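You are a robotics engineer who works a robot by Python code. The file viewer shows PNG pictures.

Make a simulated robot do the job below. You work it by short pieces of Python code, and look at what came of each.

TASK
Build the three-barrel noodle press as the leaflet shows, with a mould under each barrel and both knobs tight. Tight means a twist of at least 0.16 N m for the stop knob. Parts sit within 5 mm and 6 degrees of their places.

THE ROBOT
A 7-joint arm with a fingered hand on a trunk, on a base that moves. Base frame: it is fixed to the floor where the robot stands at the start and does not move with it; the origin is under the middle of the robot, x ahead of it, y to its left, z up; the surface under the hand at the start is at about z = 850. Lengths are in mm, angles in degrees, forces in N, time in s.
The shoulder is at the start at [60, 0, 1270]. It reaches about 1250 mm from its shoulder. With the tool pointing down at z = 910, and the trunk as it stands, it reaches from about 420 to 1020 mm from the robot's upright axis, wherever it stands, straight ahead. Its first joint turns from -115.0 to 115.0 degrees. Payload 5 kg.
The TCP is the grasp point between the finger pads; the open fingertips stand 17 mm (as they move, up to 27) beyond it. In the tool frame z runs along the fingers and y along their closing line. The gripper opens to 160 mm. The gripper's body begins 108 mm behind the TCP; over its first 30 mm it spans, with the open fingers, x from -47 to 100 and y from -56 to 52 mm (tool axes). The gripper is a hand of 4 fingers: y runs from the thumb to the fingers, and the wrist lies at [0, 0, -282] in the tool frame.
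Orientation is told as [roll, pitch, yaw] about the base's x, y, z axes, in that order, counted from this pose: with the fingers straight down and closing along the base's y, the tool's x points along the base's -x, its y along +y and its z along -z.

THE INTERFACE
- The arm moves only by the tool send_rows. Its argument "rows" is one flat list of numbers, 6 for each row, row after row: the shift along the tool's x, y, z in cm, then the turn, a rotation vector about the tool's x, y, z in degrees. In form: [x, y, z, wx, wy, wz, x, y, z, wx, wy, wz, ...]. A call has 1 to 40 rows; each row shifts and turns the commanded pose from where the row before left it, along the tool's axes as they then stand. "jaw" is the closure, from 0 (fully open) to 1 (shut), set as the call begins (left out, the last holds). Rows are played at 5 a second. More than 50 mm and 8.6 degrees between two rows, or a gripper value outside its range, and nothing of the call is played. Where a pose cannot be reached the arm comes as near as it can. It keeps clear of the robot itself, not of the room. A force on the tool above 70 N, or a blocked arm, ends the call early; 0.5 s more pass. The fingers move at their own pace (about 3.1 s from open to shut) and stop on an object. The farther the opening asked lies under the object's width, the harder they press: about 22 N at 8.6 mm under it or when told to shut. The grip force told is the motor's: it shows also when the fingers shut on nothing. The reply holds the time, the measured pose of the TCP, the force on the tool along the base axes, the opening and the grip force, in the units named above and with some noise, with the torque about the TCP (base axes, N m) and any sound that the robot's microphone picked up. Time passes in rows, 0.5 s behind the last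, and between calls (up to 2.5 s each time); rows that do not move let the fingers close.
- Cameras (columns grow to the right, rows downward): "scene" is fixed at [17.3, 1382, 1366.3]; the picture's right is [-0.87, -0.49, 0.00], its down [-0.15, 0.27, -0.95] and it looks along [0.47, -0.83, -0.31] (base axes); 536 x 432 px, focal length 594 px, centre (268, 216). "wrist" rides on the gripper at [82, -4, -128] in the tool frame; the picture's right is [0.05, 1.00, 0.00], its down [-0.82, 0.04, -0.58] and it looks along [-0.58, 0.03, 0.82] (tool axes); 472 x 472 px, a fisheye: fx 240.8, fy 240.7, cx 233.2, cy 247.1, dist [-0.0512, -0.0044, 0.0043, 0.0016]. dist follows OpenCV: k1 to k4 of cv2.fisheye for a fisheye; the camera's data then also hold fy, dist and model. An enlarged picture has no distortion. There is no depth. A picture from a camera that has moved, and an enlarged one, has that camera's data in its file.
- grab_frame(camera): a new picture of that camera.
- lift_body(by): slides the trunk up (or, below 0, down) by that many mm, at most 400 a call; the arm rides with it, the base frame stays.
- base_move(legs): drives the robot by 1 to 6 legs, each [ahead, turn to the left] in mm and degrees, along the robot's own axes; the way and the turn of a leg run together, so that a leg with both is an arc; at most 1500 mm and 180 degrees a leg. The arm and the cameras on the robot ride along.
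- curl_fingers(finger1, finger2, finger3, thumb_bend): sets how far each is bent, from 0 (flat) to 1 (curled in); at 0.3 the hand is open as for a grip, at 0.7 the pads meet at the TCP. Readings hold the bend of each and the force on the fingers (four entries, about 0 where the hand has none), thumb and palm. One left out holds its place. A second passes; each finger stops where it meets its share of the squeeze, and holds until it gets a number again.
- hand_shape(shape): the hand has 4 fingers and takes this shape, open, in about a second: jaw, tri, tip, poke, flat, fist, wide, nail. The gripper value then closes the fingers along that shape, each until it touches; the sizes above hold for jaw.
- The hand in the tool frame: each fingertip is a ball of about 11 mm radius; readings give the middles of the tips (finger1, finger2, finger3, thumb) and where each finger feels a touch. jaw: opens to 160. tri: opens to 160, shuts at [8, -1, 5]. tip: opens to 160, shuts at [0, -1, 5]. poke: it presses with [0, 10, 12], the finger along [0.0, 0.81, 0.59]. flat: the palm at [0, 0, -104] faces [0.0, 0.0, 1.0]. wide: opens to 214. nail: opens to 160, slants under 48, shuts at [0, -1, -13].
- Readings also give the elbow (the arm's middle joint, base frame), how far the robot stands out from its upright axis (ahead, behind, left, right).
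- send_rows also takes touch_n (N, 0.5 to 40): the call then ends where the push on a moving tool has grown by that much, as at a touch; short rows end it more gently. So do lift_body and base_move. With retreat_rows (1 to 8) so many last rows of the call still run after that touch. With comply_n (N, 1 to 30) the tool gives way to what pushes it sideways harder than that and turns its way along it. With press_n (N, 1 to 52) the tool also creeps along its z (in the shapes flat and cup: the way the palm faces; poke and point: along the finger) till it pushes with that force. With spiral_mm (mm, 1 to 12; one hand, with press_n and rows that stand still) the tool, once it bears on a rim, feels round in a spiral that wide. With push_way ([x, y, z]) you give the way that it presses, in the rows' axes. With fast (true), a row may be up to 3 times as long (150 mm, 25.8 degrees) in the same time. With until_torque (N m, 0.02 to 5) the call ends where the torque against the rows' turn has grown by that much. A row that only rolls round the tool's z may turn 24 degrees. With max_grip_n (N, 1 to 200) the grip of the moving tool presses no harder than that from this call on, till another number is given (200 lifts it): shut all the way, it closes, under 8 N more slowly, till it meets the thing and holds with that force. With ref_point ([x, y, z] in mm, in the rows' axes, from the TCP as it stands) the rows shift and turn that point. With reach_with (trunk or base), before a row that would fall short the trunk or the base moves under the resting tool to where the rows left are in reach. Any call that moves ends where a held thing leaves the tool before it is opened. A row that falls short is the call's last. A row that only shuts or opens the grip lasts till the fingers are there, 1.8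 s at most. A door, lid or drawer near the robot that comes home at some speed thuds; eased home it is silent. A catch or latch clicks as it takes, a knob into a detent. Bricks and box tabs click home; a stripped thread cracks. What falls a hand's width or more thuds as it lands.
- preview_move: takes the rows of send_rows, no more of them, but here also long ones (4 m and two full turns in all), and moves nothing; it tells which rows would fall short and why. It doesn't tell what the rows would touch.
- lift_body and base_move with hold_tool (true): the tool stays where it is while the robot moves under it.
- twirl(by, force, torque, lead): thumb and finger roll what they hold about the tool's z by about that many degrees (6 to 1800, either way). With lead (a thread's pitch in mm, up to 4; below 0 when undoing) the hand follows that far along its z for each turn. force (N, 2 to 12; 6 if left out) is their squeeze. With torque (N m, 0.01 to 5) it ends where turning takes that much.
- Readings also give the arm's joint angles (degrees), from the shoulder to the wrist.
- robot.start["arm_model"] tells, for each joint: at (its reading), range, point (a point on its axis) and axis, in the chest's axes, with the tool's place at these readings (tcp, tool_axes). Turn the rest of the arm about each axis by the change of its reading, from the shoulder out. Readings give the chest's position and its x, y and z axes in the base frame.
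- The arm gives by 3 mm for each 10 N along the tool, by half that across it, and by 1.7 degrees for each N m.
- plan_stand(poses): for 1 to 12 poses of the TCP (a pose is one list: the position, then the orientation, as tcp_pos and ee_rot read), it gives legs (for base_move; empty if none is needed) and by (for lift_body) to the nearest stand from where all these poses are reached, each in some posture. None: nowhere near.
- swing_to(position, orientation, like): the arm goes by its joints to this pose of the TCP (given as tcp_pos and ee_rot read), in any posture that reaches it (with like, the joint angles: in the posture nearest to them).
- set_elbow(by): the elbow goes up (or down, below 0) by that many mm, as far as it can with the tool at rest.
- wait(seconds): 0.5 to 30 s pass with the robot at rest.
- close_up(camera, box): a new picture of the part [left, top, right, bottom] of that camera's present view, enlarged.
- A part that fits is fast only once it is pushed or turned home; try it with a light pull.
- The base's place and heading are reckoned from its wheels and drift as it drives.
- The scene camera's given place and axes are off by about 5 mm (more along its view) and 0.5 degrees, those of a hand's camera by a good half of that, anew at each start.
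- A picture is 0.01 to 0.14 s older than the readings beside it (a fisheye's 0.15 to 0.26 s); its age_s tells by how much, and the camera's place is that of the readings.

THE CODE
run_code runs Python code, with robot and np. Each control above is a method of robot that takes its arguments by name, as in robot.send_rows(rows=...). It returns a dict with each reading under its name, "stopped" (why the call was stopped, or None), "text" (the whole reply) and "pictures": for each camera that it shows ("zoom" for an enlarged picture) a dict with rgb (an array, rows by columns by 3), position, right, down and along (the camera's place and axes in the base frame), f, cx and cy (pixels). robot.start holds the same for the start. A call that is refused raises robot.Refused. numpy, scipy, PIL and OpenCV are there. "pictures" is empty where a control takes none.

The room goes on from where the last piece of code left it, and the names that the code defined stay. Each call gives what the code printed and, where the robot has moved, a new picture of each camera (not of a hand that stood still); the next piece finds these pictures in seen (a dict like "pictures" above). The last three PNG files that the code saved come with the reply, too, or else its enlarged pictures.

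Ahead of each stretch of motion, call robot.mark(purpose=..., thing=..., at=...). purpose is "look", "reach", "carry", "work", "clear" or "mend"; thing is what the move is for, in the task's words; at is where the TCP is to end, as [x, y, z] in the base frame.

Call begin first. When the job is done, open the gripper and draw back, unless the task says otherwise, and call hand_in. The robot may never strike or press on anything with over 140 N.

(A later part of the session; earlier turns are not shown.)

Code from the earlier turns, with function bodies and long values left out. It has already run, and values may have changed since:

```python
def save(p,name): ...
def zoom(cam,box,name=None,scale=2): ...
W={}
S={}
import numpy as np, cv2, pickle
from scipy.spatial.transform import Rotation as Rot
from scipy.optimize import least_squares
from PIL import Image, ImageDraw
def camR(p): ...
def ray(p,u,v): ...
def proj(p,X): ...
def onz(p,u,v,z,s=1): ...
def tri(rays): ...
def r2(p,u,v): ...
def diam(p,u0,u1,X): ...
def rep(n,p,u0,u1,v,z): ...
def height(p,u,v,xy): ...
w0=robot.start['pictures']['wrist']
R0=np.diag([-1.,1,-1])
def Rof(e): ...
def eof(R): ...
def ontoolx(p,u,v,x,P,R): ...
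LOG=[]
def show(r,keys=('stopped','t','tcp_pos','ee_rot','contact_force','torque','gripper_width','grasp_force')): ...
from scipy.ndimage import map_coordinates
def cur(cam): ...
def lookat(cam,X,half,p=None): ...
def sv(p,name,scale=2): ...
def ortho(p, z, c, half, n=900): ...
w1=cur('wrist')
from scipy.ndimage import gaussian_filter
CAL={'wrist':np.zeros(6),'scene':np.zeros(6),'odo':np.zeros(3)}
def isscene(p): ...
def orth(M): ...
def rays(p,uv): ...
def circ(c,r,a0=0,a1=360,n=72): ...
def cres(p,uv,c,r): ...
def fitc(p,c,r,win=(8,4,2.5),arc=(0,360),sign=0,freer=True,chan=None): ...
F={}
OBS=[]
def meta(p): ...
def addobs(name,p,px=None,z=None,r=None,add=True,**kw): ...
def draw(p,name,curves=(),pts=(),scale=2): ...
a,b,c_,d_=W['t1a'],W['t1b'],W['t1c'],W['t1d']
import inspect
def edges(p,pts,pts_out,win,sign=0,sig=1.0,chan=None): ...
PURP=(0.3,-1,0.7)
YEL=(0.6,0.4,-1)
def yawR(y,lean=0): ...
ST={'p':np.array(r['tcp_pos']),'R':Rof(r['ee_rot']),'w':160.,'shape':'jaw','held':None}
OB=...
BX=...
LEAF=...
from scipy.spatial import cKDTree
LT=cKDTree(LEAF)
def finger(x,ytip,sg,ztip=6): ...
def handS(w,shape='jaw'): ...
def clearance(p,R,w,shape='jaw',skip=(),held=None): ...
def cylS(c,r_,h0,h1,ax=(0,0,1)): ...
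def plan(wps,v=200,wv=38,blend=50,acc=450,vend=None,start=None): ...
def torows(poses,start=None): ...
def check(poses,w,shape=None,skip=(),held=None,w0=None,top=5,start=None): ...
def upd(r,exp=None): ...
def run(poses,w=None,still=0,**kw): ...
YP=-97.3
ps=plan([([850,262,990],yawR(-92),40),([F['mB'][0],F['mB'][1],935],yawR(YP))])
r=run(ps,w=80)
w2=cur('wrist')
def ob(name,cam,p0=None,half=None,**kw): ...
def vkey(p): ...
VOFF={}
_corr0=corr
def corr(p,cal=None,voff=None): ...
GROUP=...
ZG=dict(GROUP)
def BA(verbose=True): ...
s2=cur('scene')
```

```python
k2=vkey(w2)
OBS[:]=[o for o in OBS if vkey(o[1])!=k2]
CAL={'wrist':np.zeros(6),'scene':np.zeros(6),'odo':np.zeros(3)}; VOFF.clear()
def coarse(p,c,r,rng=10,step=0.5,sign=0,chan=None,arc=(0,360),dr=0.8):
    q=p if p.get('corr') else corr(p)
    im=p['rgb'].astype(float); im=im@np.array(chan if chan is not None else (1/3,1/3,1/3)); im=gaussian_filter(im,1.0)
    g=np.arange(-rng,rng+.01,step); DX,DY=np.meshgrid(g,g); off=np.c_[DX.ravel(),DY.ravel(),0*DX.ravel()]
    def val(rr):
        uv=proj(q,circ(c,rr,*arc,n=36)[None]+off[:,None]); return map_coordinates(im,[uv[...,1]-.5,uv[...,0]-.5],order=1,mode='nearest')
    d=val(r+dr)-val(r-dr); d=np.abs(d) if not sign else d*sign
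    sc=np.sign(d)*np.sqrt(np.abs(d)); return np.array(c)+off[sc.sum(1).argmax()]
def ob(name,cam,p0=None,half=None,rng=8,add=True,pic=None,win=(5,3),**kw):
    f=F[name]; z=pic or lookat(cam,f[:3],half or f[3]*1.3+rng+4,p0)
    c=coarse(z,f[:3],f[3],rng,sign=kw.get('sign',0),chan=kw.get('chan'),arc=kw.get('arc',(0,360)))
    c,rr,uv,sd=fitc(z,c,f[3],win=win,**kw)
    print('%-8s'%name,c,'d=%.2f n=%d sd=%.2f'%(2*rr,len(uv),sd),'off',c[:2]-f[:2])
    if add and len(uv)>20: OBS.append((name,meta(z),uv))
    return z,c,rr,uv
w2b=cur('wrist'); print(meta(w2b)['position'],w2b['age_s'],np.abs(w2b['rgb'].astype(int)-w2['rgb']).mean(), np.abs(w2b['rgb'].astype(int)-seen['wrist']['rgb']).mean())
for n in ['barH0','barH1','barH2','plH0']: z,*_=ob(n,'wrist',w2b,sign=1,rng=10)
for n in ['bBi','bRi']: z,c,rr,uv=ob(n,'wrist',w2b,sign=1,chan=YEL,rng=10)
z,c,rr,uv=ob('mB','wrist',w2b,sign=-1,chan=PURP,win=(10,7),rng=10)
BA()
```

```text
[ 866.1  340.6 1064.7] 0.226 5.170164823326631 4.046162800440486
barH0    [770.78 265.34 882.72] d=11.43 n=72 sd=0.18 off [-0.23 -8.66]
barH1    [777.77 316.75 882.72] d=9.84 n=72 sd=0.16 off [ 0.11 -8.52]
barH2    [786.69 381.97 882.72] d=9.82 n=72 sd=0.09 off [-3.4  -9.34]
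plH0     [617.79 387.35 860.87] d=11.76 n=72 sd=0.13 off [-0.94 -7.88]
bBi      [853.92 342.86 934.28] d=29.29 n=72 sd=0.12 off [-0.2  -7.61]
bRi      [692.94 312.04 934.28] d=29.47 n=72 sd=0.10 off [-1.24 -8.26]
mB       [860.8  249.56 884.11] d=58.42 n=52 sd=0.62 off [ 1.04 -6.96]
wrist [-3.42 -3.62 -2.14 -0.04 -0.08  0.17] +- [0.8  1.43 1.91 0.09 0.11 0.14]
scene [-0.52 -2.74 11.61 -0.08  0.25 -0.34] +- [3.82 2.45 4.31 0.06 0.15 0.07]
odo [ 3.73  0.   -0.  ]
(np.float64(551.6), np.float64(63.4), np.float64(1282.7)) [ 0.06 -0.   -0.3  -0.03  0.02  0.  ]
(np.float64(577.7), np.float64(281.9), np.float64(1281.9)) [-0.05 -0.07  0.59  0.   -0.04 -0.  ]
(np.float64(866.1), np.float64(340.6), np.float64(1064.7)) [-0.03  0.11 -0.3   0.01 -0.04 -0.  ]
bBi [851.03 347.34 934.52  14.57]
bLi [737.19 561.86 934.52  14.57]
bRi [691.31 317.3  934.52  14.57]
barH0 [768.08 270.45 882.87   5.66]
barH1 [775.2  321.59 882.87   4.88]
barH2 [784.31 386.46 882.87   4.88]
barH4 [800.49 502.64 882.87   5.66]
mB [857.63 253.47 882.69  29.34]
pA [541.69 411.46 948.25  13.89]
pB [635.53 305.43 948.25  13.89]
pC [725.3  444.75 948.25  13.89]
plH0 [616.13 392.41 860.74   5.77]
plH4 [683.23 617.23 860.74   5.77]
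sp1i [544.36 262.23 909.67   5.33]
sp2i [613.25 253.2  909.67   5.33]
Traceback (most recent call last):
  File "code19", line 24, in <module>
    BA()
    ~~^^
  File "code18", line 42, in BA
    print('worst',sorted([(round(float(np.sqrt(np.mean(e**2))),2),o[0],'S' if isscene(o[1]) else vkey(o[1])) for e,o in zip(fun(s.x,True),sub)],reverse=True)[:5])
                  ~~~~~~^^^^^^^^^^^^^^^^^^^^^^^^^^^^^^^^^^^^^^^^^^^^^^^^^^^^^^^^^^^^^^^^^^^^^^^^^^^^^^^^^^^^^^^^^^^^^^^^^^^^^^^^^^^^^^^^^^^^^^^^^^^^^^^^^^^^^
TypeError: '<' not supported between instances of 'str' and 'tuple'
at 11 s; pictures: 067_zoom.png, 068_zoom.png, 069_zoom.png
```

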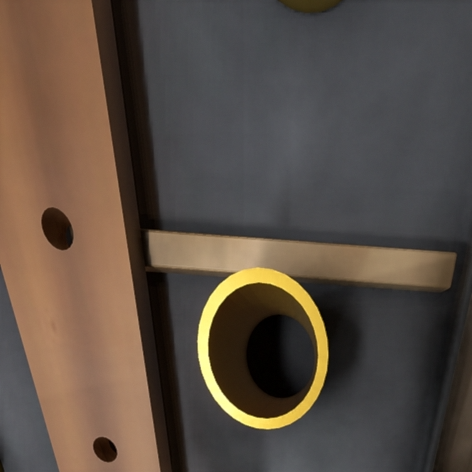

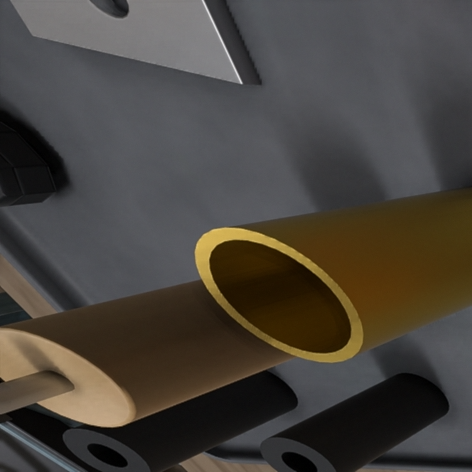

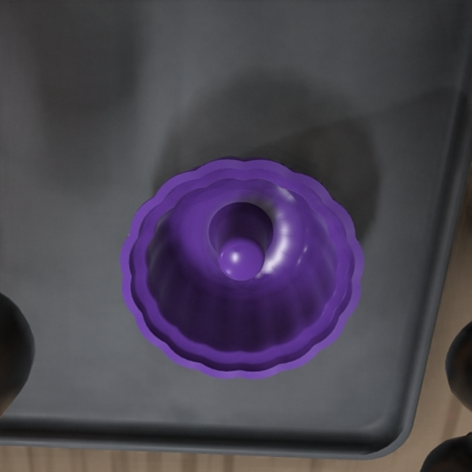

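```python
src=inspect.getsource(BA) if False else None
def vkey(p): return tuple(float(x) for x in np.round(p['position'],1))
VOFF={tuple(float(x) for x in k):v for k,v in VOFF.items()}
def BA(verbose=True,only=None):
    names=sorted({o[0] for o in OBS}); views=sorted({vkey(o[1]) for o in OBS if not isscene(o[1])})
    zg=sorted({ZG.get(n,n) for n in names}); rg=sorted({GROUP.get(n,n) for n in names})
    x0=np.r_[CAL['wrist'],CAL['scene'],CAL['odo'],np.concatenate([VOFF.get(v,np.zeros(6)) for v in views]),np.concatenate([F[n][:2] for n in names]),
        [np.mean([F[n][2] for n in names if ZG.get(n,n)==g]) for g in zg],[np.mean([F[n][3] for n in names if GROUP.get(n,n)==g]) for g in rg]]
    i1=15+6*len(views); i2=i1+2*len(names); i3=i2+len(zg)
    def un(x):
        cal={'wrist':x[:6],'scene':x[6:12],'odo':x[12:15]}; vo={v:x[15+6*i:21+6*i] for i,v in enumerate(views)}
        f={n:np.array([x[i1+2*i],x[i1+2*i+1],x[i2+zg.index(ZG.get(n,n))],x[i3+rg.index(GROUP.get(n,n))]]) for i,n in enumerate(names)}
        return cal,vo,f
    sub=[(n,p,uv[::max(1,len(uv)//14)]) for n,p,uv in OBS]
    cache={}
    def one(i,cal,vo,f):
        n,p,uv=sub[i]; key=(i,f[n].tobytes(),cal['scene'].tobytes() if isscene(p) else cal['wrist'].tobytes()+cal['odo'].tobytes()+vo[vkey(p)].tobytes())
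        if key not in cache: cache[key]=cres(corr(p,cal,vo),uv,f[n][:3],f[n][3])/(0.6+p['f']/(6000 if isscene(p) else 1500))/(3 if n[0]=='m' else 1)
        return cache[key]
    def fun(x,parts=False):
        cal,vo,f=un(x); o=[one(i,cal,vo,f) for i in range(len(sub))]
        if parts: return o
        o=[np.sign(e)*np.sqrt(2*np.log1p(e*e/2)) for e in o]
        o+=[x[:3]/3,x[3:6]/.3,x[6:9]/[5,5,8],x[9:12]/.5,x[12:15]/[4,4,.4]]+[vo[v]/[.5,.5,.5,.06,.06,.06] for v in views]+[(x[i2:i3]-x0[i2:i3])/10]
        for g in EXTRA: o.append(np.atleast_1d(g(cal,vo,f)))
        return np.concatenate(o)
    s=least_squares(fun,x0,x_scale=1.0,max_nfev=25); cal,vo,f=un(s.x); CAL.update({k:v.copy() for k,v in cal.items()}); VOFF.update(vo); F.update(f)
    sd=np.sqrt(np.diag(np.linalg.pinv(s.jac.T@s.jac)))
    print('wrist',CAL['wrist'],'+-',sd[:6]);print('scene',CAL['scene'],'+-',sd[6:12]);print('odo',CAL['odo'])
    if verbose:
        for v in views: print(v,vo[v])
        for n in names:
            if only is None or n in only: print(n,F[n])
    print('worst',sorted([(round(float(np.sqrt(np.mean(e**2))),2),o[0],'S' if isscene(o[1]) else str(vkey(o[1]))) for e,o in zip(fun(s.x,True),sub)],reverse=True)[:5])
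EXTRA=[]
def sphc(q,X,R,n=60):
    d=X-q['position']; L=np.linalg.norm(d); d/=L; u=np.cross(d,[0.3,0.2,1]); u/=np.linalg.norm(u); v=np.cross(d,u); t=np.linspace(0,2*np.pi,n)
    return X-d*R*R/L+R*np.sqrt(1-R*R/L/L)*(np.outer(np.cos(t),u)+np.outer(np.sin(t),v))
# nominal camera in tool frame, from readings
for rr,pp in [(robot.start,w0),(LOG[0],w1),(LOG[1],w2)]:
    R_=Rof(rr['ee_rot']); print(R_.T@(pp['position']-np.array(rr['tcp_pos'])),(R_.T@camR(pp)).T.ravel()*1000)
tips=np.array([[30,50.3,6],[0,50.3,6],[-30,50.3,6],[0,-52.4,4]])@ST['Rm'].T+ST['pm']
z=zoom('wrist',[270,170,390,300]); draw(z,'w1.png',[sphc(corr(z),X,11) for X in tips[:3]])
z=zoom('wrist',[120,200,200,280]); draw(z,'w2.png',[sphc(corr(z),X,11) for X in tips[3:]])
draw(S['h2'],'s1.png',[sphc(corr(S['h2']),X,11) for X in tips])
```

```text
[  83.07   -4.75 -129.15] [  53.14  998.51   -0.69 -815.63   43.02 -576.98 -576.12   31.21  816.81]
[  81.42   -4.26 -127.01] [  50.66  998.7     0.44 -816.42   41.66 -575.93 -575.2    28.85  817.45]
[  83.04   -4.36 -127.99] [  52.37  998.61    0.06 -815.34   42.83 -577.48 -576.64   30.22  816.35]
at 11 s; pictures: w1.png, w2.png, s1.png
```

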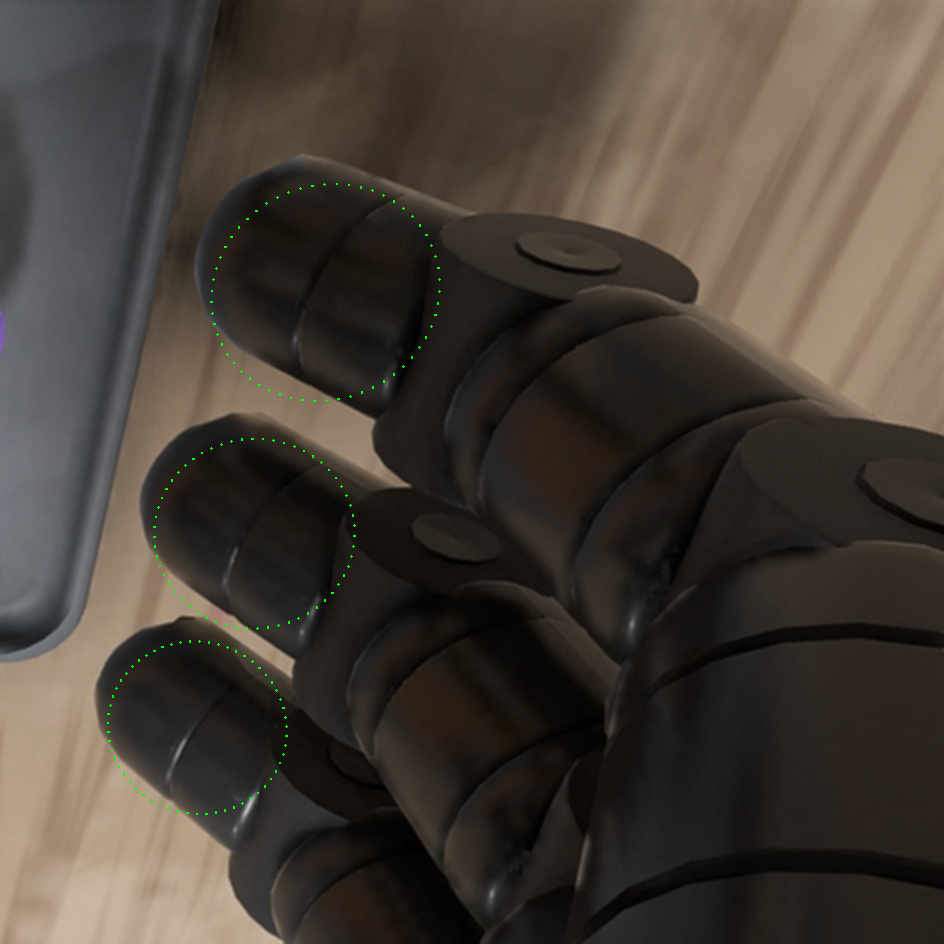

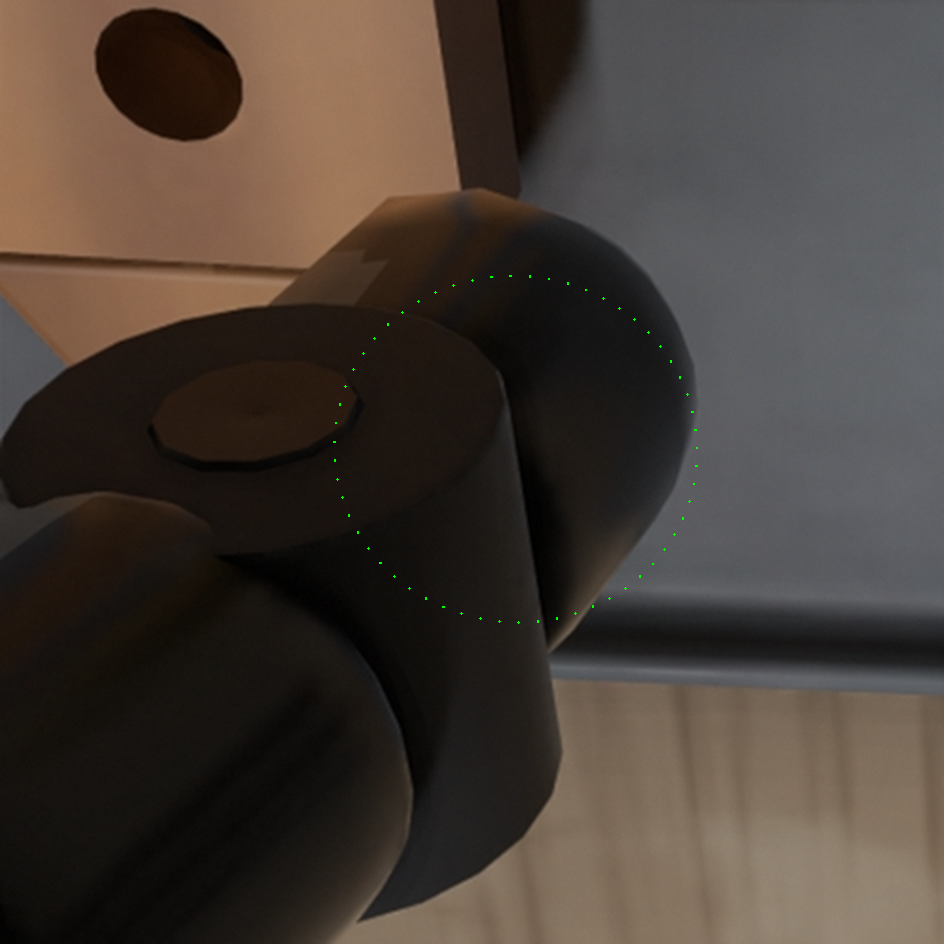

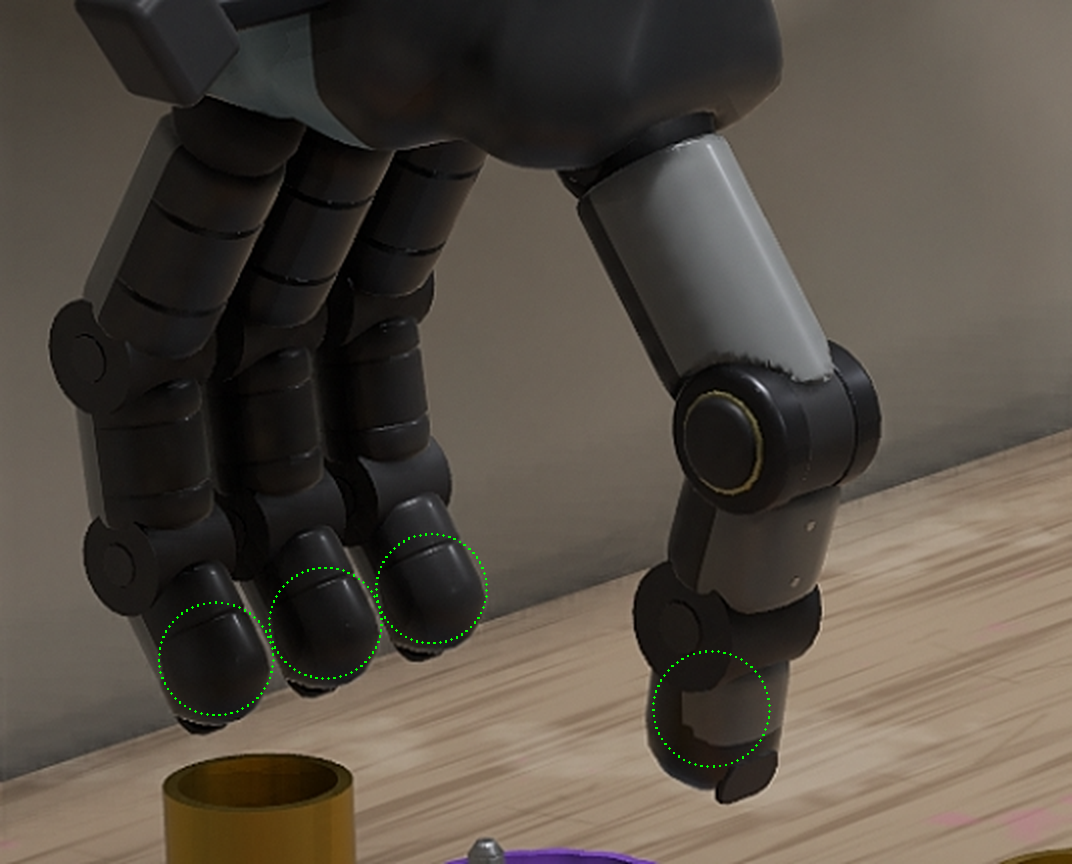

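```python
def tcpcam(p):
    """tool pose from the wrist picture's pose (with that view's fitted offset)"""
    R=orth(camR(p)); o=np.array(p['position'],float); v=VOFF.get(vkey(p))
    if v is not None: o=o+v[:3]; R=Rot.from_rotvec(np.radians(v[3:])).as_matrix()@R
    Rt=R@CT.T; return o-Rt@cT,Rt
def nominal():
    global cT,CT
    cT=np.mean([Rof(rr['ee_rot']).T@(pp['position']-np.array(rr['tcp_pos'])) for rr,pp in PAIRS],0)
    CT=orth(np.mean([Rof(rr['ee_rot']).T@camR(pp) for rr,pp in PAIRS],0))
PAIRS=[(robot.start,meta(w0)),(LOG[0],meta(w1)),(LOG[1],meta(w2))]; nominal()
print(tcpcam(w2)[0])
ST['p']=np.array([860.2,258.1,936.2])
ps=plan([([*F['mB'][:2],885],yawR(YP))],v=90,acc=250)
check(ps,80)
r=run(ps)
r=run([],w=0,still=4,max_grip_n=10)
print(r['text'])
```

```text
[860.01 258.24 936.4 ]
5 rows; clearance [('bar', (5.9, 4)), ('mB', (8.0, 4)), ('rimB', (8.0, 4)), ('floor', (14.0, 4)), ('rimR', (22.2, 4))]
  dev [-1.03 -0.17 -0.8 ] [0.11 0.09 0.2 ]
{'stopped': None, 't': 12.6, 'tcp_pos': [856.6, 253.3, 884.2], 'ee_rot': [-0.1, 0.1, -97.1], 'contact_force': [0.2, 0.3, -0.1], 'torque': [-0.01, -0.01, 0.01], 'gripper_width': 79.8, 'grasp_force': 0.0}
["joints allow a turn about the tool's z of: [190.0, -230.0]"]
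  dev [-0.83 -0.07 -0.6 ] [0.11 0.09 0.2 ]
{'stopped': None, 't': 15.3, 'tcp_pos': [856.8, 253.4, 884.4], 'ee_rot': [-0.1, 0.1, -97.1], 'contact_force': [0.8, 0.8, 0.0], 'torque': [-0.02, 0.0, -0.02], 'gripper_width': 24.9, 'grasp_force': 0.1}
['mean force: [0.16, 0.06, -0.06]', "joints allow a turn about the tool's z of: [190.0, -230.0]"]
t: 15.3
tcp_pos: [856.8, 253.4, 884.4]
ee_rot: [-0.1, 0.1, -97.1]
contact_force: [0.8, 0.8, 0.0]
mean force: [0.16, 0.06, -0.06]
torque: [-0.02, 0.0, -0.02]
gripper_width: 24.9
grasp_force: 0.1
shape: jaw
bend: [0.61, 0.68, 0.68, 0.61]
finger forces: [0.2, 0.1, 0.1, 0.0, 0.2, 0.0]
fingertips: [[30.1, 27.8, 7.0], [0.5, 14.3, 6.3], [-29.9, 13.8, 6.4], [-0.1, -30.0, 4.6]]
joint angles: [0.0, 57.6, -1.9, 84.2, 2.7, 38.3, 14.8]
elbow: [539.8, 208.5, 1501.0]
joints allow a turn about the tool's z of: [190.0, -230.0]
trunk travel left (down, up): [-625.0, 365.0]
robot x, y, heading: [47.9, 116.5, 10.7]
stands out: [909.0, 310.0, 350.0, 350.0]
chest position: [44.9, 115.1, 1270.3]
chest axes: [[0.9822, 0.1877, -0.0001], [-0.1877, 0.9822, -0.0001], [0.0001, 0.0001, 1.0]]
at 15 s; pictures: scene, wrist
```

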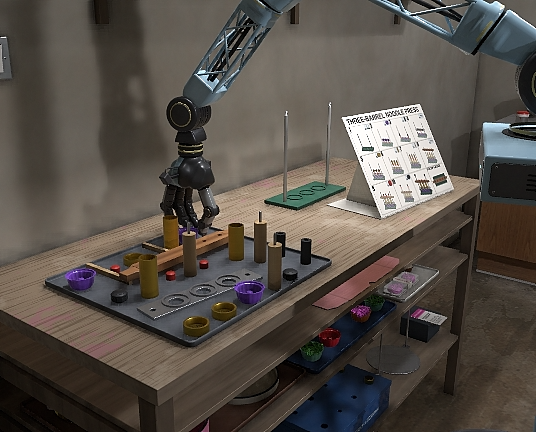

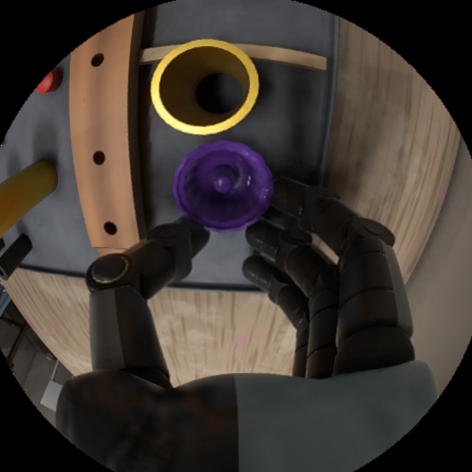

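```python
w3=cur('wrist'); PAIRS.append((r,meta(w3))); nominal()
z=zoom('wrist',[150,120,330,300],'w1.png')
s3=cur('scene'); zs=lookat('scene',[857,270,890],60,s3); sv(zs,'s1.png')
c=onz(corr(w3),223,186,882.7); print(c)
c=coarse(z,c,29.3,6,sign=-1,chan=PURP); print(fitc(z,c,29.3,win=(6,4),sign=-1,chan=PURP)[:2])
for n in ['barH0','barH1','barH2']: ob(n,'wrist',w3,sign=1,rng=4)
ob('bBi','wrist',w3,sign=1,chan=YEL,rng=4);
```

```text
[849.53 294.12 882.7 ]
(array([849.22, 291.6 , 882.7 ]), np.float64(28.81123466416906))
barH0    [769.5  273.66 882.87] d=11.09 n=72 sd=0.22 off [1.42 3.21]
barH1    [776.56 323.5  882.87] d=9.55 n=72 sd=0.17 off [1.36 1.91]
barH2    [785.57 386.71 882.87] d=9.49 n=72 sd=0.08 off [1.26 0.25]
bBi      [850.58 348.31 934.52] d=27.93 n=72 sd=0.11 off [-0.45  0.97]
at 15 s; pictures: w1.png, s1.png
```

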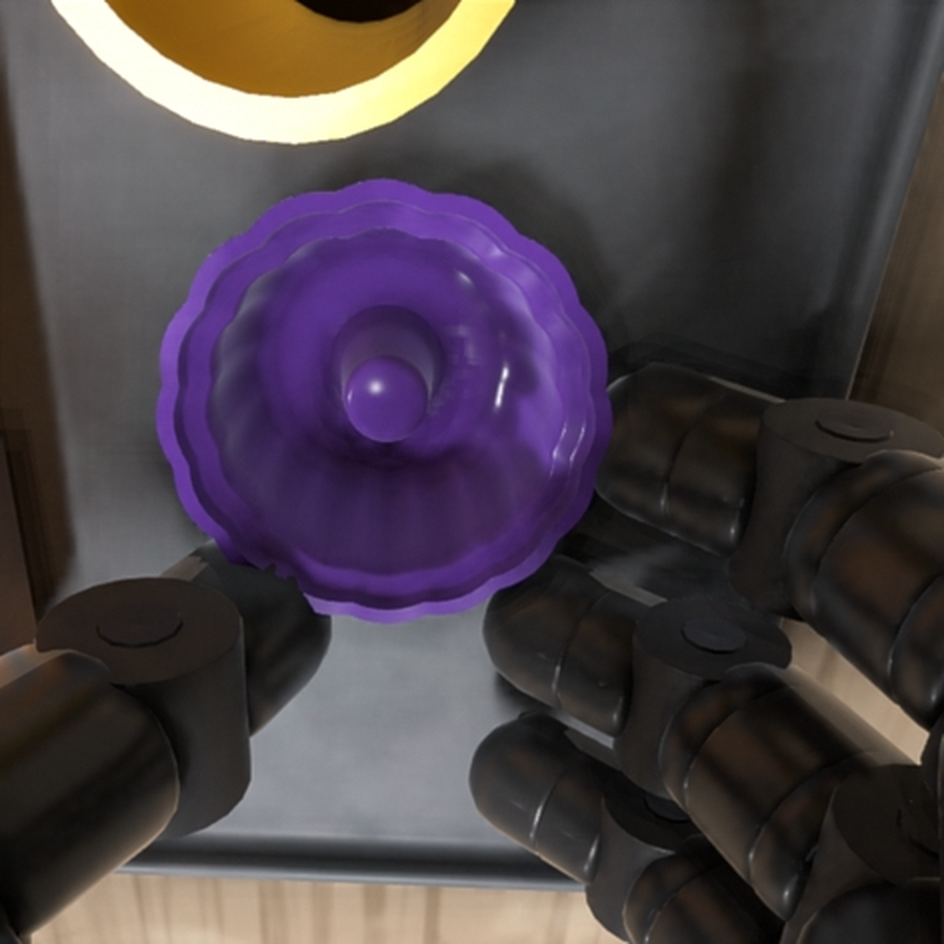

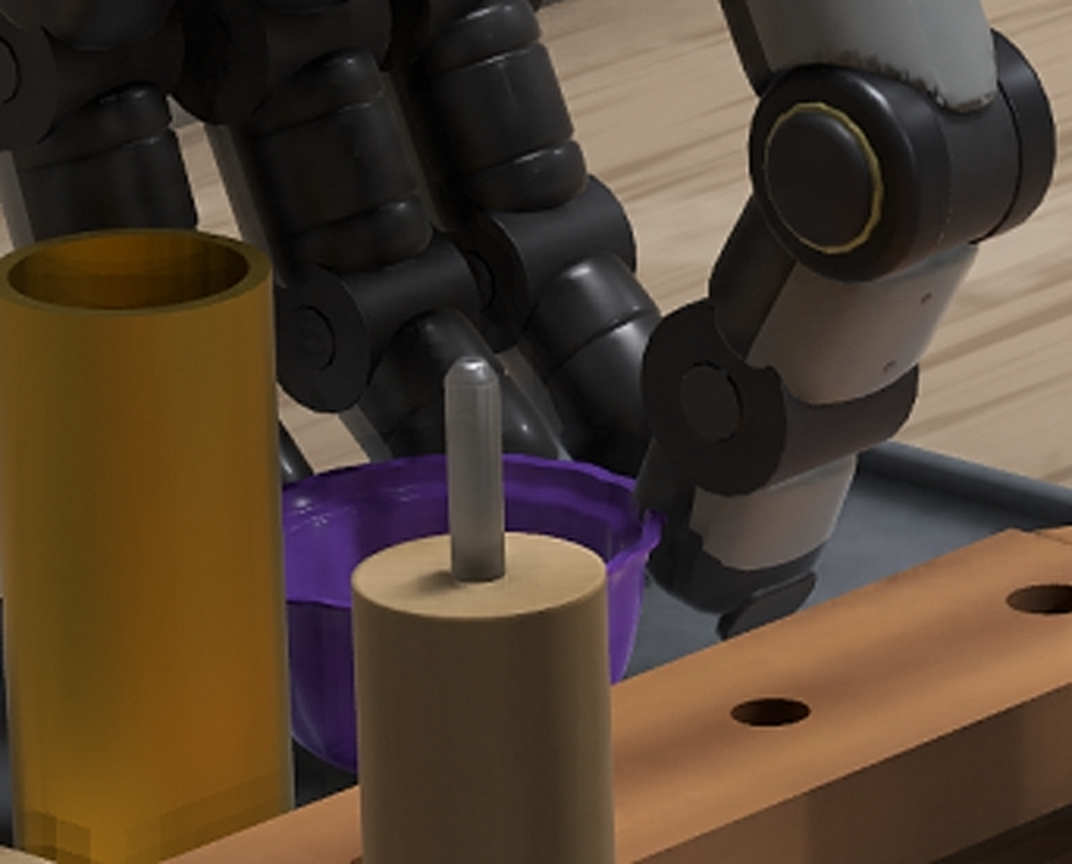

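```python
pw=LOG[-2]['pictures']['wrist']
im=Image.fromarray(pw['rgb']).crop((120,130,360,330)).resize((960,800),Image.LANCZOS); im.save('w1.png')
print(LOG[-2]['fingertips'],LOG[-2]['bend'],LOG[-2]['finger forces'],pw['position'],pw['age_s'])
pw=LOG[-1]['pictures']['wrist']
im=Image.fromarray(pw['rgb']).crop((120,130,360,330)).resize((960,800),Image.LANCZOS); im.save('w2.png')
print(pw['position'],w3['position'])
OBS[:]=[o for o in OBS if o[0]!='mB']
BA()
tips=np.array(LOG[-1]['fingertips'])@ST['Rm'].T+ST['pm']
draw(zs,'s1.png',[sphc(corr(zs),X,11) for X in tips]+[circ([848.5,289.5,882.7],29.4)])
```

```text
Traceback (most recent call last):
  File "code23", line 2, in <module>
    pw=LOG[-2]['pictures']['wrist']
       ~~~~~~~~~~~~~~~~~~~^^^^^^^^^
KeyError: 'wrist'
at 15 s; pictures: none, as the robot has not moved
```

```python
print(LOG[-2]['fingertips'],LOG[-2]['bend'],LOG[-2]['finger forces'],LOG[-2]['pictures'].keys())
print(LOG[-2]['text'])
OBS[:]=[o for o in OBS if o[0]!='mB']
BA()
tips=np.array(LOG[-1]['fingertips'])@ST['Rm'].T+ST['pm']
c=coarse(z,[848.5,289.5,882.7],29.3,6,sign=-1,chan=PURP); c,rr,_,_=fitc(z,c,29.3,win=(6,4),sign=-1,chan=PURP); print(c,rr)
draw(zs,'s1.png',[sphc(corr(zs),X,11) for X in tips]+[circ(c,29.4)])
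draw(z,'w1.png',[sphc(corr(z),X,11) for X in tips]+[circ(c,29.4)])
```

```text
[[30.0, 50.7, 5.8], [-0.4, 50.1, 6.3], [-30.4, 49.7, 6.1], [0.0, -52.4, 3.8]] [0.5, 0.5, 0.5, 0.5] [0.0, 0.0, 0.0, 0.0, 0.0, 0.1] dict_keys([])
t: 12.6
tcp_pos: [856.6, 253.3, 884.2]
ee_rot: [-0.1, 0.1, -97.1]
contact_force: [0.2, 0.3, -0.1]
torque: [-0.01, -0.01, 0.01]
gripper_width: 79.8
grasp_force: 0.0
shape: jaw
bend: [0.5, 0.5, 0.5, 0.5]
finger forces: [0.0, 0.0, 0.0, 0.0, 0.0, 0.1]
fingertips: [[30.0, 50.7, 5.8], [-0.4, 50.1, 6.3], [-30.4, 49.7, 6.1], [0.0, -52.4, 3.8]]
joint angles: [0.0, 57.6, -1.9, 84.2, 2.7, 38.4, 14.8]
elbow: [539.8, 208.5, 1501.0]
joints allow a turn about the tool's z of: [190.0, -230.0]
trunk travel left (down, up): [-625.0, 365.0]
robot x, y, heading: [47.9, 116.5, 10.7]
stands out: [919.0, 310.0, 350.0, 350.0]
chest position: [44.8, 115.2, 1270.3]
chest axes: [[0.9822, 0.1877, -0.0001], [-0.1877, 0.9822, -0.0001], [0.0001, 0.0001, 1.0]]
wrist [-2.37 -3.68 -3.23  0.   -0.05  0.16] +- [0.75 1.44 1.93 0.09 0.11 0.14]
scene [-0.62 -1.12  1.89 -0.09  0.26 -0.34] +- [3.83 2.48 3.84 0.06 0.15 0.07]
odo [ 3.35 -1.42 -0.02]
(551.6, 63.4, 1282.7) [ 0.05 -0.02 -0.33 -0.04  0.02  0.  ]
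(577.7, 281.9, 1281.9) [-0.07 -0.07  0.61  0.01 -0.04 -0.02]
(862.2, 337.2, 1010.6) [ 0.44 -0.6   1.39 -0.01  0.02  0.06]
(866.1, 340.6, 1064.7) [-0.43  0.69 -1.66  0.03 -0.06 -0.05]
bBi [851.7  348.69 932.94  14.68]
bLi [737.11 564.8  932.94  14.68]
bRi [690.9  318.5  932.94  14.68]
barH0 [768.18 271.35 880.89   5.71]
barH1 [775.37 322.84 880.89   4.92]
barH2 [784.55 388.19 880.89   4.92]
barH4 [800.83 505.16 880.89   5.71]
pA [540.29 413.38 946.74  13.99]
pB [634.79 306.56 946.74  13.99]
pC [725.16 446.85 946.74  13.99]
plH0 [615.22 394.22 858.65   5.81]
plH4 [682.79 620.54 858.65   5.81]
sp1i [542.96 263.08 907.9    5.36]
sp2i [612.33 253.98 907.9    5.36]
worst [(0.53, 'plH4', '(551.6, 63.4, 1282.7)'), (0.52, 'pB', 'S'), (0.4, 'pC', 'S'), (0.31, 'pA', '(551.6, 63.4, 1282.7)'), (0.3, 'plH0', '(866.1, 340.6, 1064.7)')]
[850.65 290.79 882.7 ] 29.310566416831758
at 15 s; pictures: s1.png, w1.png
```

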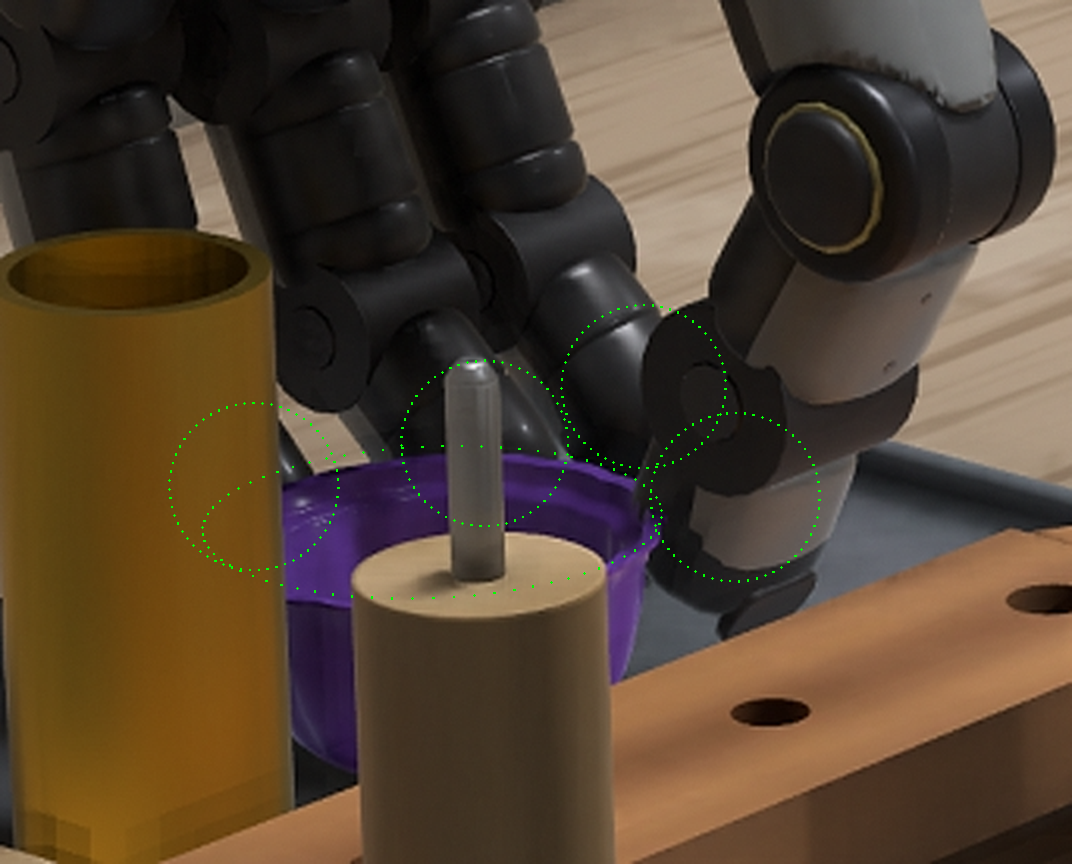

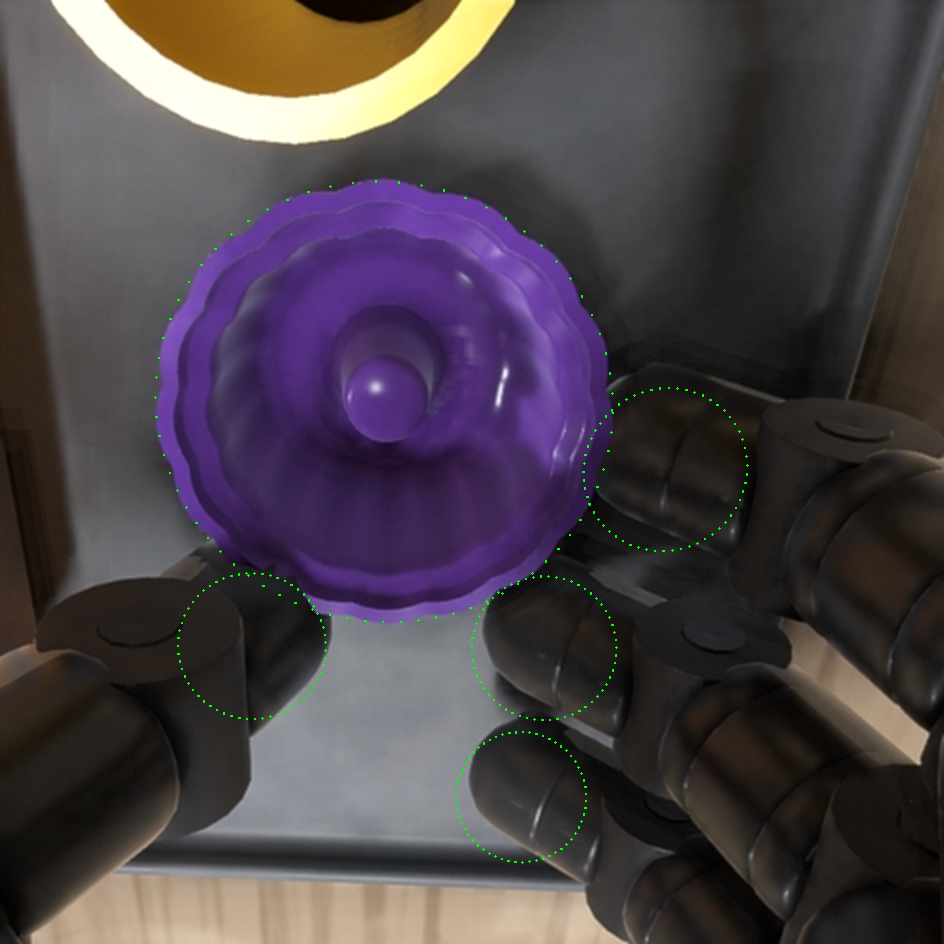

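```python
import os,glob
fs=sorted(glob.glob('/workdir/runs/start0/*')); print([os.path.basename(f) for f in fs[-30:]])
for f in fs:
    if f.endswith('zoom.png') and os.path.basename(f)[:3] in('070','071'):
        im=Image.open(f); print(f,im.info)
```

```text
['l1.png', 'l2.png', 'l3.png', 'l4.png', 'l5.png', 'l6.png', 'leaf.png', 'now.json', 'pics', 'printed.txt', 's1.png', 's2.png', 's3.png', 'trayL.png', 'trayR.png', 'w1.png', 'w2.png', 'w3.png']
at 15 s; pictures: none, as the robot has not moved
```

```python
cT=np.array([82.2,-4.3,-128.0])
def toolpose(p,vo):
    R=orth(camR(p)); o=np.array(p['position'],float); v=vo.get(vkey(p),np.zeros(6))
    o=o+v[:3]; R=Rot.from_rotvec(np.radians(v[3:])).as_matrix()@R; Rt=R@CT.T; return o-Rt@cT,Rt
mw2,mw3=meta(w2),meta(w3); mh2=meta(S['h2']); mzs=meta(zs); mz=meta(z)
def ex_tips(cal,vo,f):
    o=[]
    P2,R2=toolpose(mw2,vo); P3,R3=toolpose(mw3,vo)
    q=corr(mh2,cal,vo)
    for t,px in [([30,50.3,6],(212,666)),([0,50.3,6],(323,632)),([-30,50.3,6],(429,597)),([0,-52.4,4],(709,726))]: o+=list((proj(q,R2@t+P2)*2-px)/6)
    o+=[(proj(corr(mzs,cal,vo),R3@[0,-30.5,4.3]+P3)[1]*2-520)/8]
    q=corr(mz,cal,vo)
    for t,v in [([0,16,6.3],630),([-30,16,6.3],782)]: o+=[(proj(q,R3@t+P3)[1]*2-v)/6]
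    o+=list((P3-P2-np.array([-2.57,-4.63,-51.2]))/.3)
    o+=list((P2-np.array([859.8,257.7,936.7]))/1.)+list((P3-np.array([856.7,253.35,884.3]))/.8)
    return np.array(o)
EXTRA[:]=[ex_tips]
import re
BA_sig=np.array([.9,.9,.9,.08,.08,.08])
def BA(verbose=True,only=None):
    names=sorted({o[0] for o in OBS}); views=sorted({vkey(o[1]) for o in OBS if not isscene(o[1])})
    zg=sorted({ZG.get(n,n) for n in names}); rg=sorted({GROUP.get(n,n) for n in names})
    x0=np.r_[CAL['wrist'],CAL['scene'],CAL['odo'],np.concatenate([VOFF.get(v,np.zeros(6)) for v in views]),np.concatenate([F[n][:2] for n in names]),
        [np.mean([F[n][2] for n in names if ZG.get(n,n)==g]) for g in zg],[np.mean([F[n][3] for n in names if GROUP.get(n,n)==g]) for g in rg]]
    i1=15+6*len(views); i2=i1+2*len(names); i3=i2+len(zg)
    def un(x):
        cal={'wrist':x[:6],'scene':x[6:12],'odo':x[12:15]}; vo={v:x[15+6*i:21+6*i] for i,v in enumerate(views)}
        f={n:np.array([x[i1+2*i],x[i1+2*i+1],x[i2+zg.index(ZG.get(n,n))],x[i3+rg.index(GROUP.get(n,n))]]) for i,n in enumerate(names)}
        return cal,vo,f
    sub=[(n,p,uv[::max(1,len(uv)//14)]) for n,p,uv in OBS]; vk=[None if isscene(p) else vkey(p) for n,p,uv in sub]
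    cache={}
    def one(i,cal,vo,f):
        n,p,uv=sub[i]; key=(i,f[n].tobytes(),cal['scene'].tobytes() if vk[i] is None else cal['wrist'].tobytes()+cal['odo'].tobytes()+vo[vk[i]].tobytes())
        if key not in cache: cache[key]=cres(corr(p,cal,vo),uv,f[n][:3],f[n][3])/(0.6+p['f']/(6000 if vk[i] is None else 1500))/(3 if n[0]=='m' else 1)
        return cache[key]
    def fun(x,parts=False):
        cal,vo,f=un(x); o=[one(i,cal,vo,f) for i in range(len(sub))]
        if parts: return o
        o=[np.sign(e)*np.sqrt(2*np.log1p(e*e/2)) for e in o]
        o+=[x[:3]/3,x[3:6]/.3,x[6:9]/[5,5,8],x[9:12]/.5,x[12:15]/[4,4,.4]]+[(vo[v]-VPRI[v][0])/VPRI[v][1] if v in VPRI else vo[v]/BA_sig for v in views]+[(x[i2:i3]-x0[i2:i3])/10]
        for g in EXTRA: o.append(np.atleast_1d(g(cal,vo,f)))
        return np.concatenate(o)
    s=least_squares(fun,x0,x_scale=1.0,max_nfev=20); cal,vo,f=un(s.x); CAL.update({k:v.copy() for k,v in cal.items()}); VOFF.update({k:v.copy() for k,v in vo.items()}); F.update(f)
    sd=np.sqrt(np.diag(np.linalg.pinv(s.jac.T@s.jac)))
    print('wrist',CAL['wrist'],'+-',sd[:6]);print('scene',CAL['scene'],'+-',sd[6:12]);print('odo',CAL['odo'])
    if verbose:
        for v in views[-30:]: 
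            if only is None: print(v,vo[v])
        for n in names:
            if only is None or n in only: print(n,F[n])
    print('worst',sorted([(round(float(np.sqrt(np.mean(e**2))),2),o[0],'S' if isscene(o[1]) else str(vkey(o[1]))) for e,o in zip(fun(s.x,True),sub)],reverse=True)[:5])
VPRI={}
BA(); print(ex_tips(CAL,VOFF,F))
for zz in (883,884,885,886): 
    c,rr,_,sd=fitc(z,[849.5,290.5,zz],29.3,win=(8,6,5),sign=-1,chan=PURP); print(c,rr,sd)
print(toolpose(mw3,VOFF)[0],eof(toolpose(mw3,VOFF)[1]))
print('mould F rim',tri([r2(corr(S['front']),822.5,212),r2(corr(W['t1d']),375,487)]))
S['mF']=lookat('scene',[556,488,870],40,s3)
print(height(corr(S['front']),822,376,[556-9,487+16]))
sv(S['mF'],'s1.png');
```

```text
wrist [-3.04 -2.07 -4.2   0.03 -0.06  0.19] +- [0.78 0.48 0.86 0.09 0.11 0.14]
scene [-1.3  -2.81  4.12 -0.06  0.31 -0.34] +- [3.7  1.65 3.79 0.06 0.15 0.07]
odo [ 2.66 -1.32 -0.03]
(551.6, 63.4, 1282.7) [ 0.13 -0.07 -0.48 -0.03  0.02  0.01]
(577.7, 281.9, 1281.9) [-0.68 -0.47  0.72 -0.01 -0.03 -0.03]
(862.2, 337.2, 1010.6) [ 0.75 -1.16  1.81 -0.01  0.03  0.07]
(866.1, 340.6, 1064.7) [-0.29  0.16 -1.29  0.   -0.1  -0.05]
bBi [851.28 347.45 935.17  14.65]
bLi [736.91 563.53 935.17  14.65]
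bRi [690.8  317.41 935.17  14.65]
barH0 [767.91 270.27 883.21   5.7 ]
barH1 [775.09 321.67 883.21   4.91]
barH2 [784.27 386.92 883.21   4.91]
barH4 [800.58 503.63 883.21   5.7 ]
pA [540.49 412.27 948.89  13.97]
pB [634.8  305.51 948.89  13.97]
pC [725.1  445.54 948.89  13.97]
plH0 [615.31 393.02 860.91   5.8 ]
plH4 [682.85 619.05 860.91   5.8 ]
sp1i [543.06 262.13 910.16   5.36]
sp2i [612.32 253.   910.16   5.36]
worst [(0.52, 'plH4', '(551.6, 63.4, 1282.7)'), (0.51, 'pB', 'S'), (0.4, 'pC', 'S'), (0.31, 'pA', '(551.6, 63.4, 1282.7)'), (0.3, 'pB', '(551.6, 63.4, 1282.7)')]
[ 0.54  0.62  0.17  0.34  0.09  0.42 -0.1  -0.89 -0.47  0.71  0.01 -1.53 -0.12  0.6  -0.04  0.96 -1.28  0.04  0.8   0.12]
[850.1  288.86 883.  ] 29.718818796037507 0.6601515974581958
[850.18 289.25 884.  ] 29.49323851707049 0.6601040258712308
[850.26 289.64 885.  ] 29.26755992070512 0.6601325187064233
[850.33 290.04 886.  ] 29.041796122323987 0.6601427811408601
[856.73 253.99 884.4 ] [ -0.13   0.   -97.13]
mould F rim (array([554.4 , 486.13, 882.79]), [0.9, 0.9])
[545.93 502.36 856.43]
at 15 s; pictures: s1.png
```

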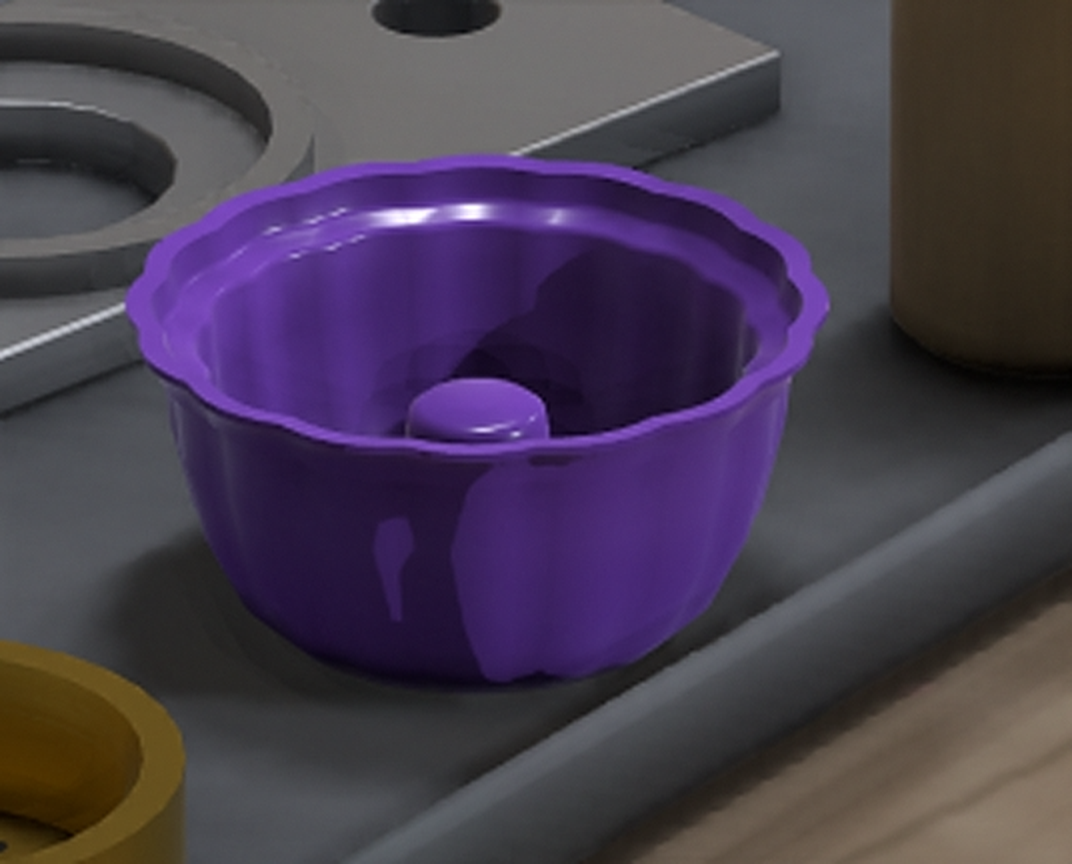

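```python
def sync():
    for n,k in [('sp1','sp1i'),('sp2','sp2i'),('pA','pA'),('pAp','pA'),('pB','pB'),('pBp','pB'),('pC','pC'),('pCp','pC'),('bR','bRi'),('bB','bBi'),('bL','bLi')]:
        if n in OB: OB[n]=(F[k][0],F[k][1],*OB[n][2:])
sync()
for n in ['k1','k2','mF','mL','d1','d2','d3','c1','c2','c3']: OB[n]=(OB[n][0]-2.5,OB[n][1]-3.5,*OB[n][2:])
for n in BX: BX[n]=(np.array(BX[n][0])-[2.5,4],np.array(BX[n][1])-[2.5,4],*BX[n][2:])
OB['mB']=(850.2,289.2,30,855,884); F['mB']=np.array([850.2,289.2,883.7,29.4])
ST['p']=np.array([856.8,253.8,884.4]); ST['R']=yawR(-97.15)
robot.mark(purpose='mend',thing='mould',at=[857,254,925])
ps=[(ST['p'],ST['R'])]*2+plan([([857,255,925],yawR(-97.15))],v=90,acc=250)
check(ps,72,w0=40)
r=run(ps,w=72)
r=upd(robot.hand_shape(shape='tip'),ps[-1]); print(r['fingertips'],r['bend'])
w4=cur('wrist'); s4=cur('scene')
sv(lookat('scene',[880,258,970],110,s4),'s1.png')
zz,c,rr,uv=ob('mB','wrist',w4,sign=-1,chan=PURP,win=(10,7),rng=14,add=False); sv(zz,'w1.png');
```

```text
6 rows; clearance [('mB', (0.1, 0)), ('rimB', (9.1, 1)), ('bar', (12.1, 2)), ('floor', (13.4, 1)), ('rimR', (25.7, 1))]
  dev [ 1.5 -0.5 -1.1] [ 0.1  -0.01  0.05]
{'stopped': None, 't': 17.7, 'tcp_pos': [858.5, 254.5, 923.9], 'ee_rot': [0.0, 0.1, -97.1], 'contact_force': [-1.3, 0.5, -0.4], 'torque': [0.02, 0.04, -0.04], 'gripper_width': 71.1, 'grasp_force': 0.1}
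["joints allow a turn about the tool's z of: [190.0, -230.0]"]
  dev [ 1.6 -0.5 -1.2] [0.11 0.09 0.05]
{'stopped': None, 't': 18.6, 'tcp_pos': [858.6, 254.5, 923.8], 'ee_rot': [-0.1, 0.1, -97.1], 'contact_force': [0.2, 0.4, -0.2], 'torque': [0.0, 0.01, -0.03], 'gripper_width': 159.0, 'grasp_force': 0.1}
[[29.6, 119.5, -9.7], [0.3, 90.4, 5.8], [-30.3, 118.9, -9.2], [0.3, -91.4, 4.9]] [0.07, 0.31, 0.07, 0.31]
mB       [849.98 289.39 883.7 ] d=58.57 n=57 sd=0.60 off [-0.22  0.19]
at 19 s; pictures: scene, wrist, s1.png, w1.png
```

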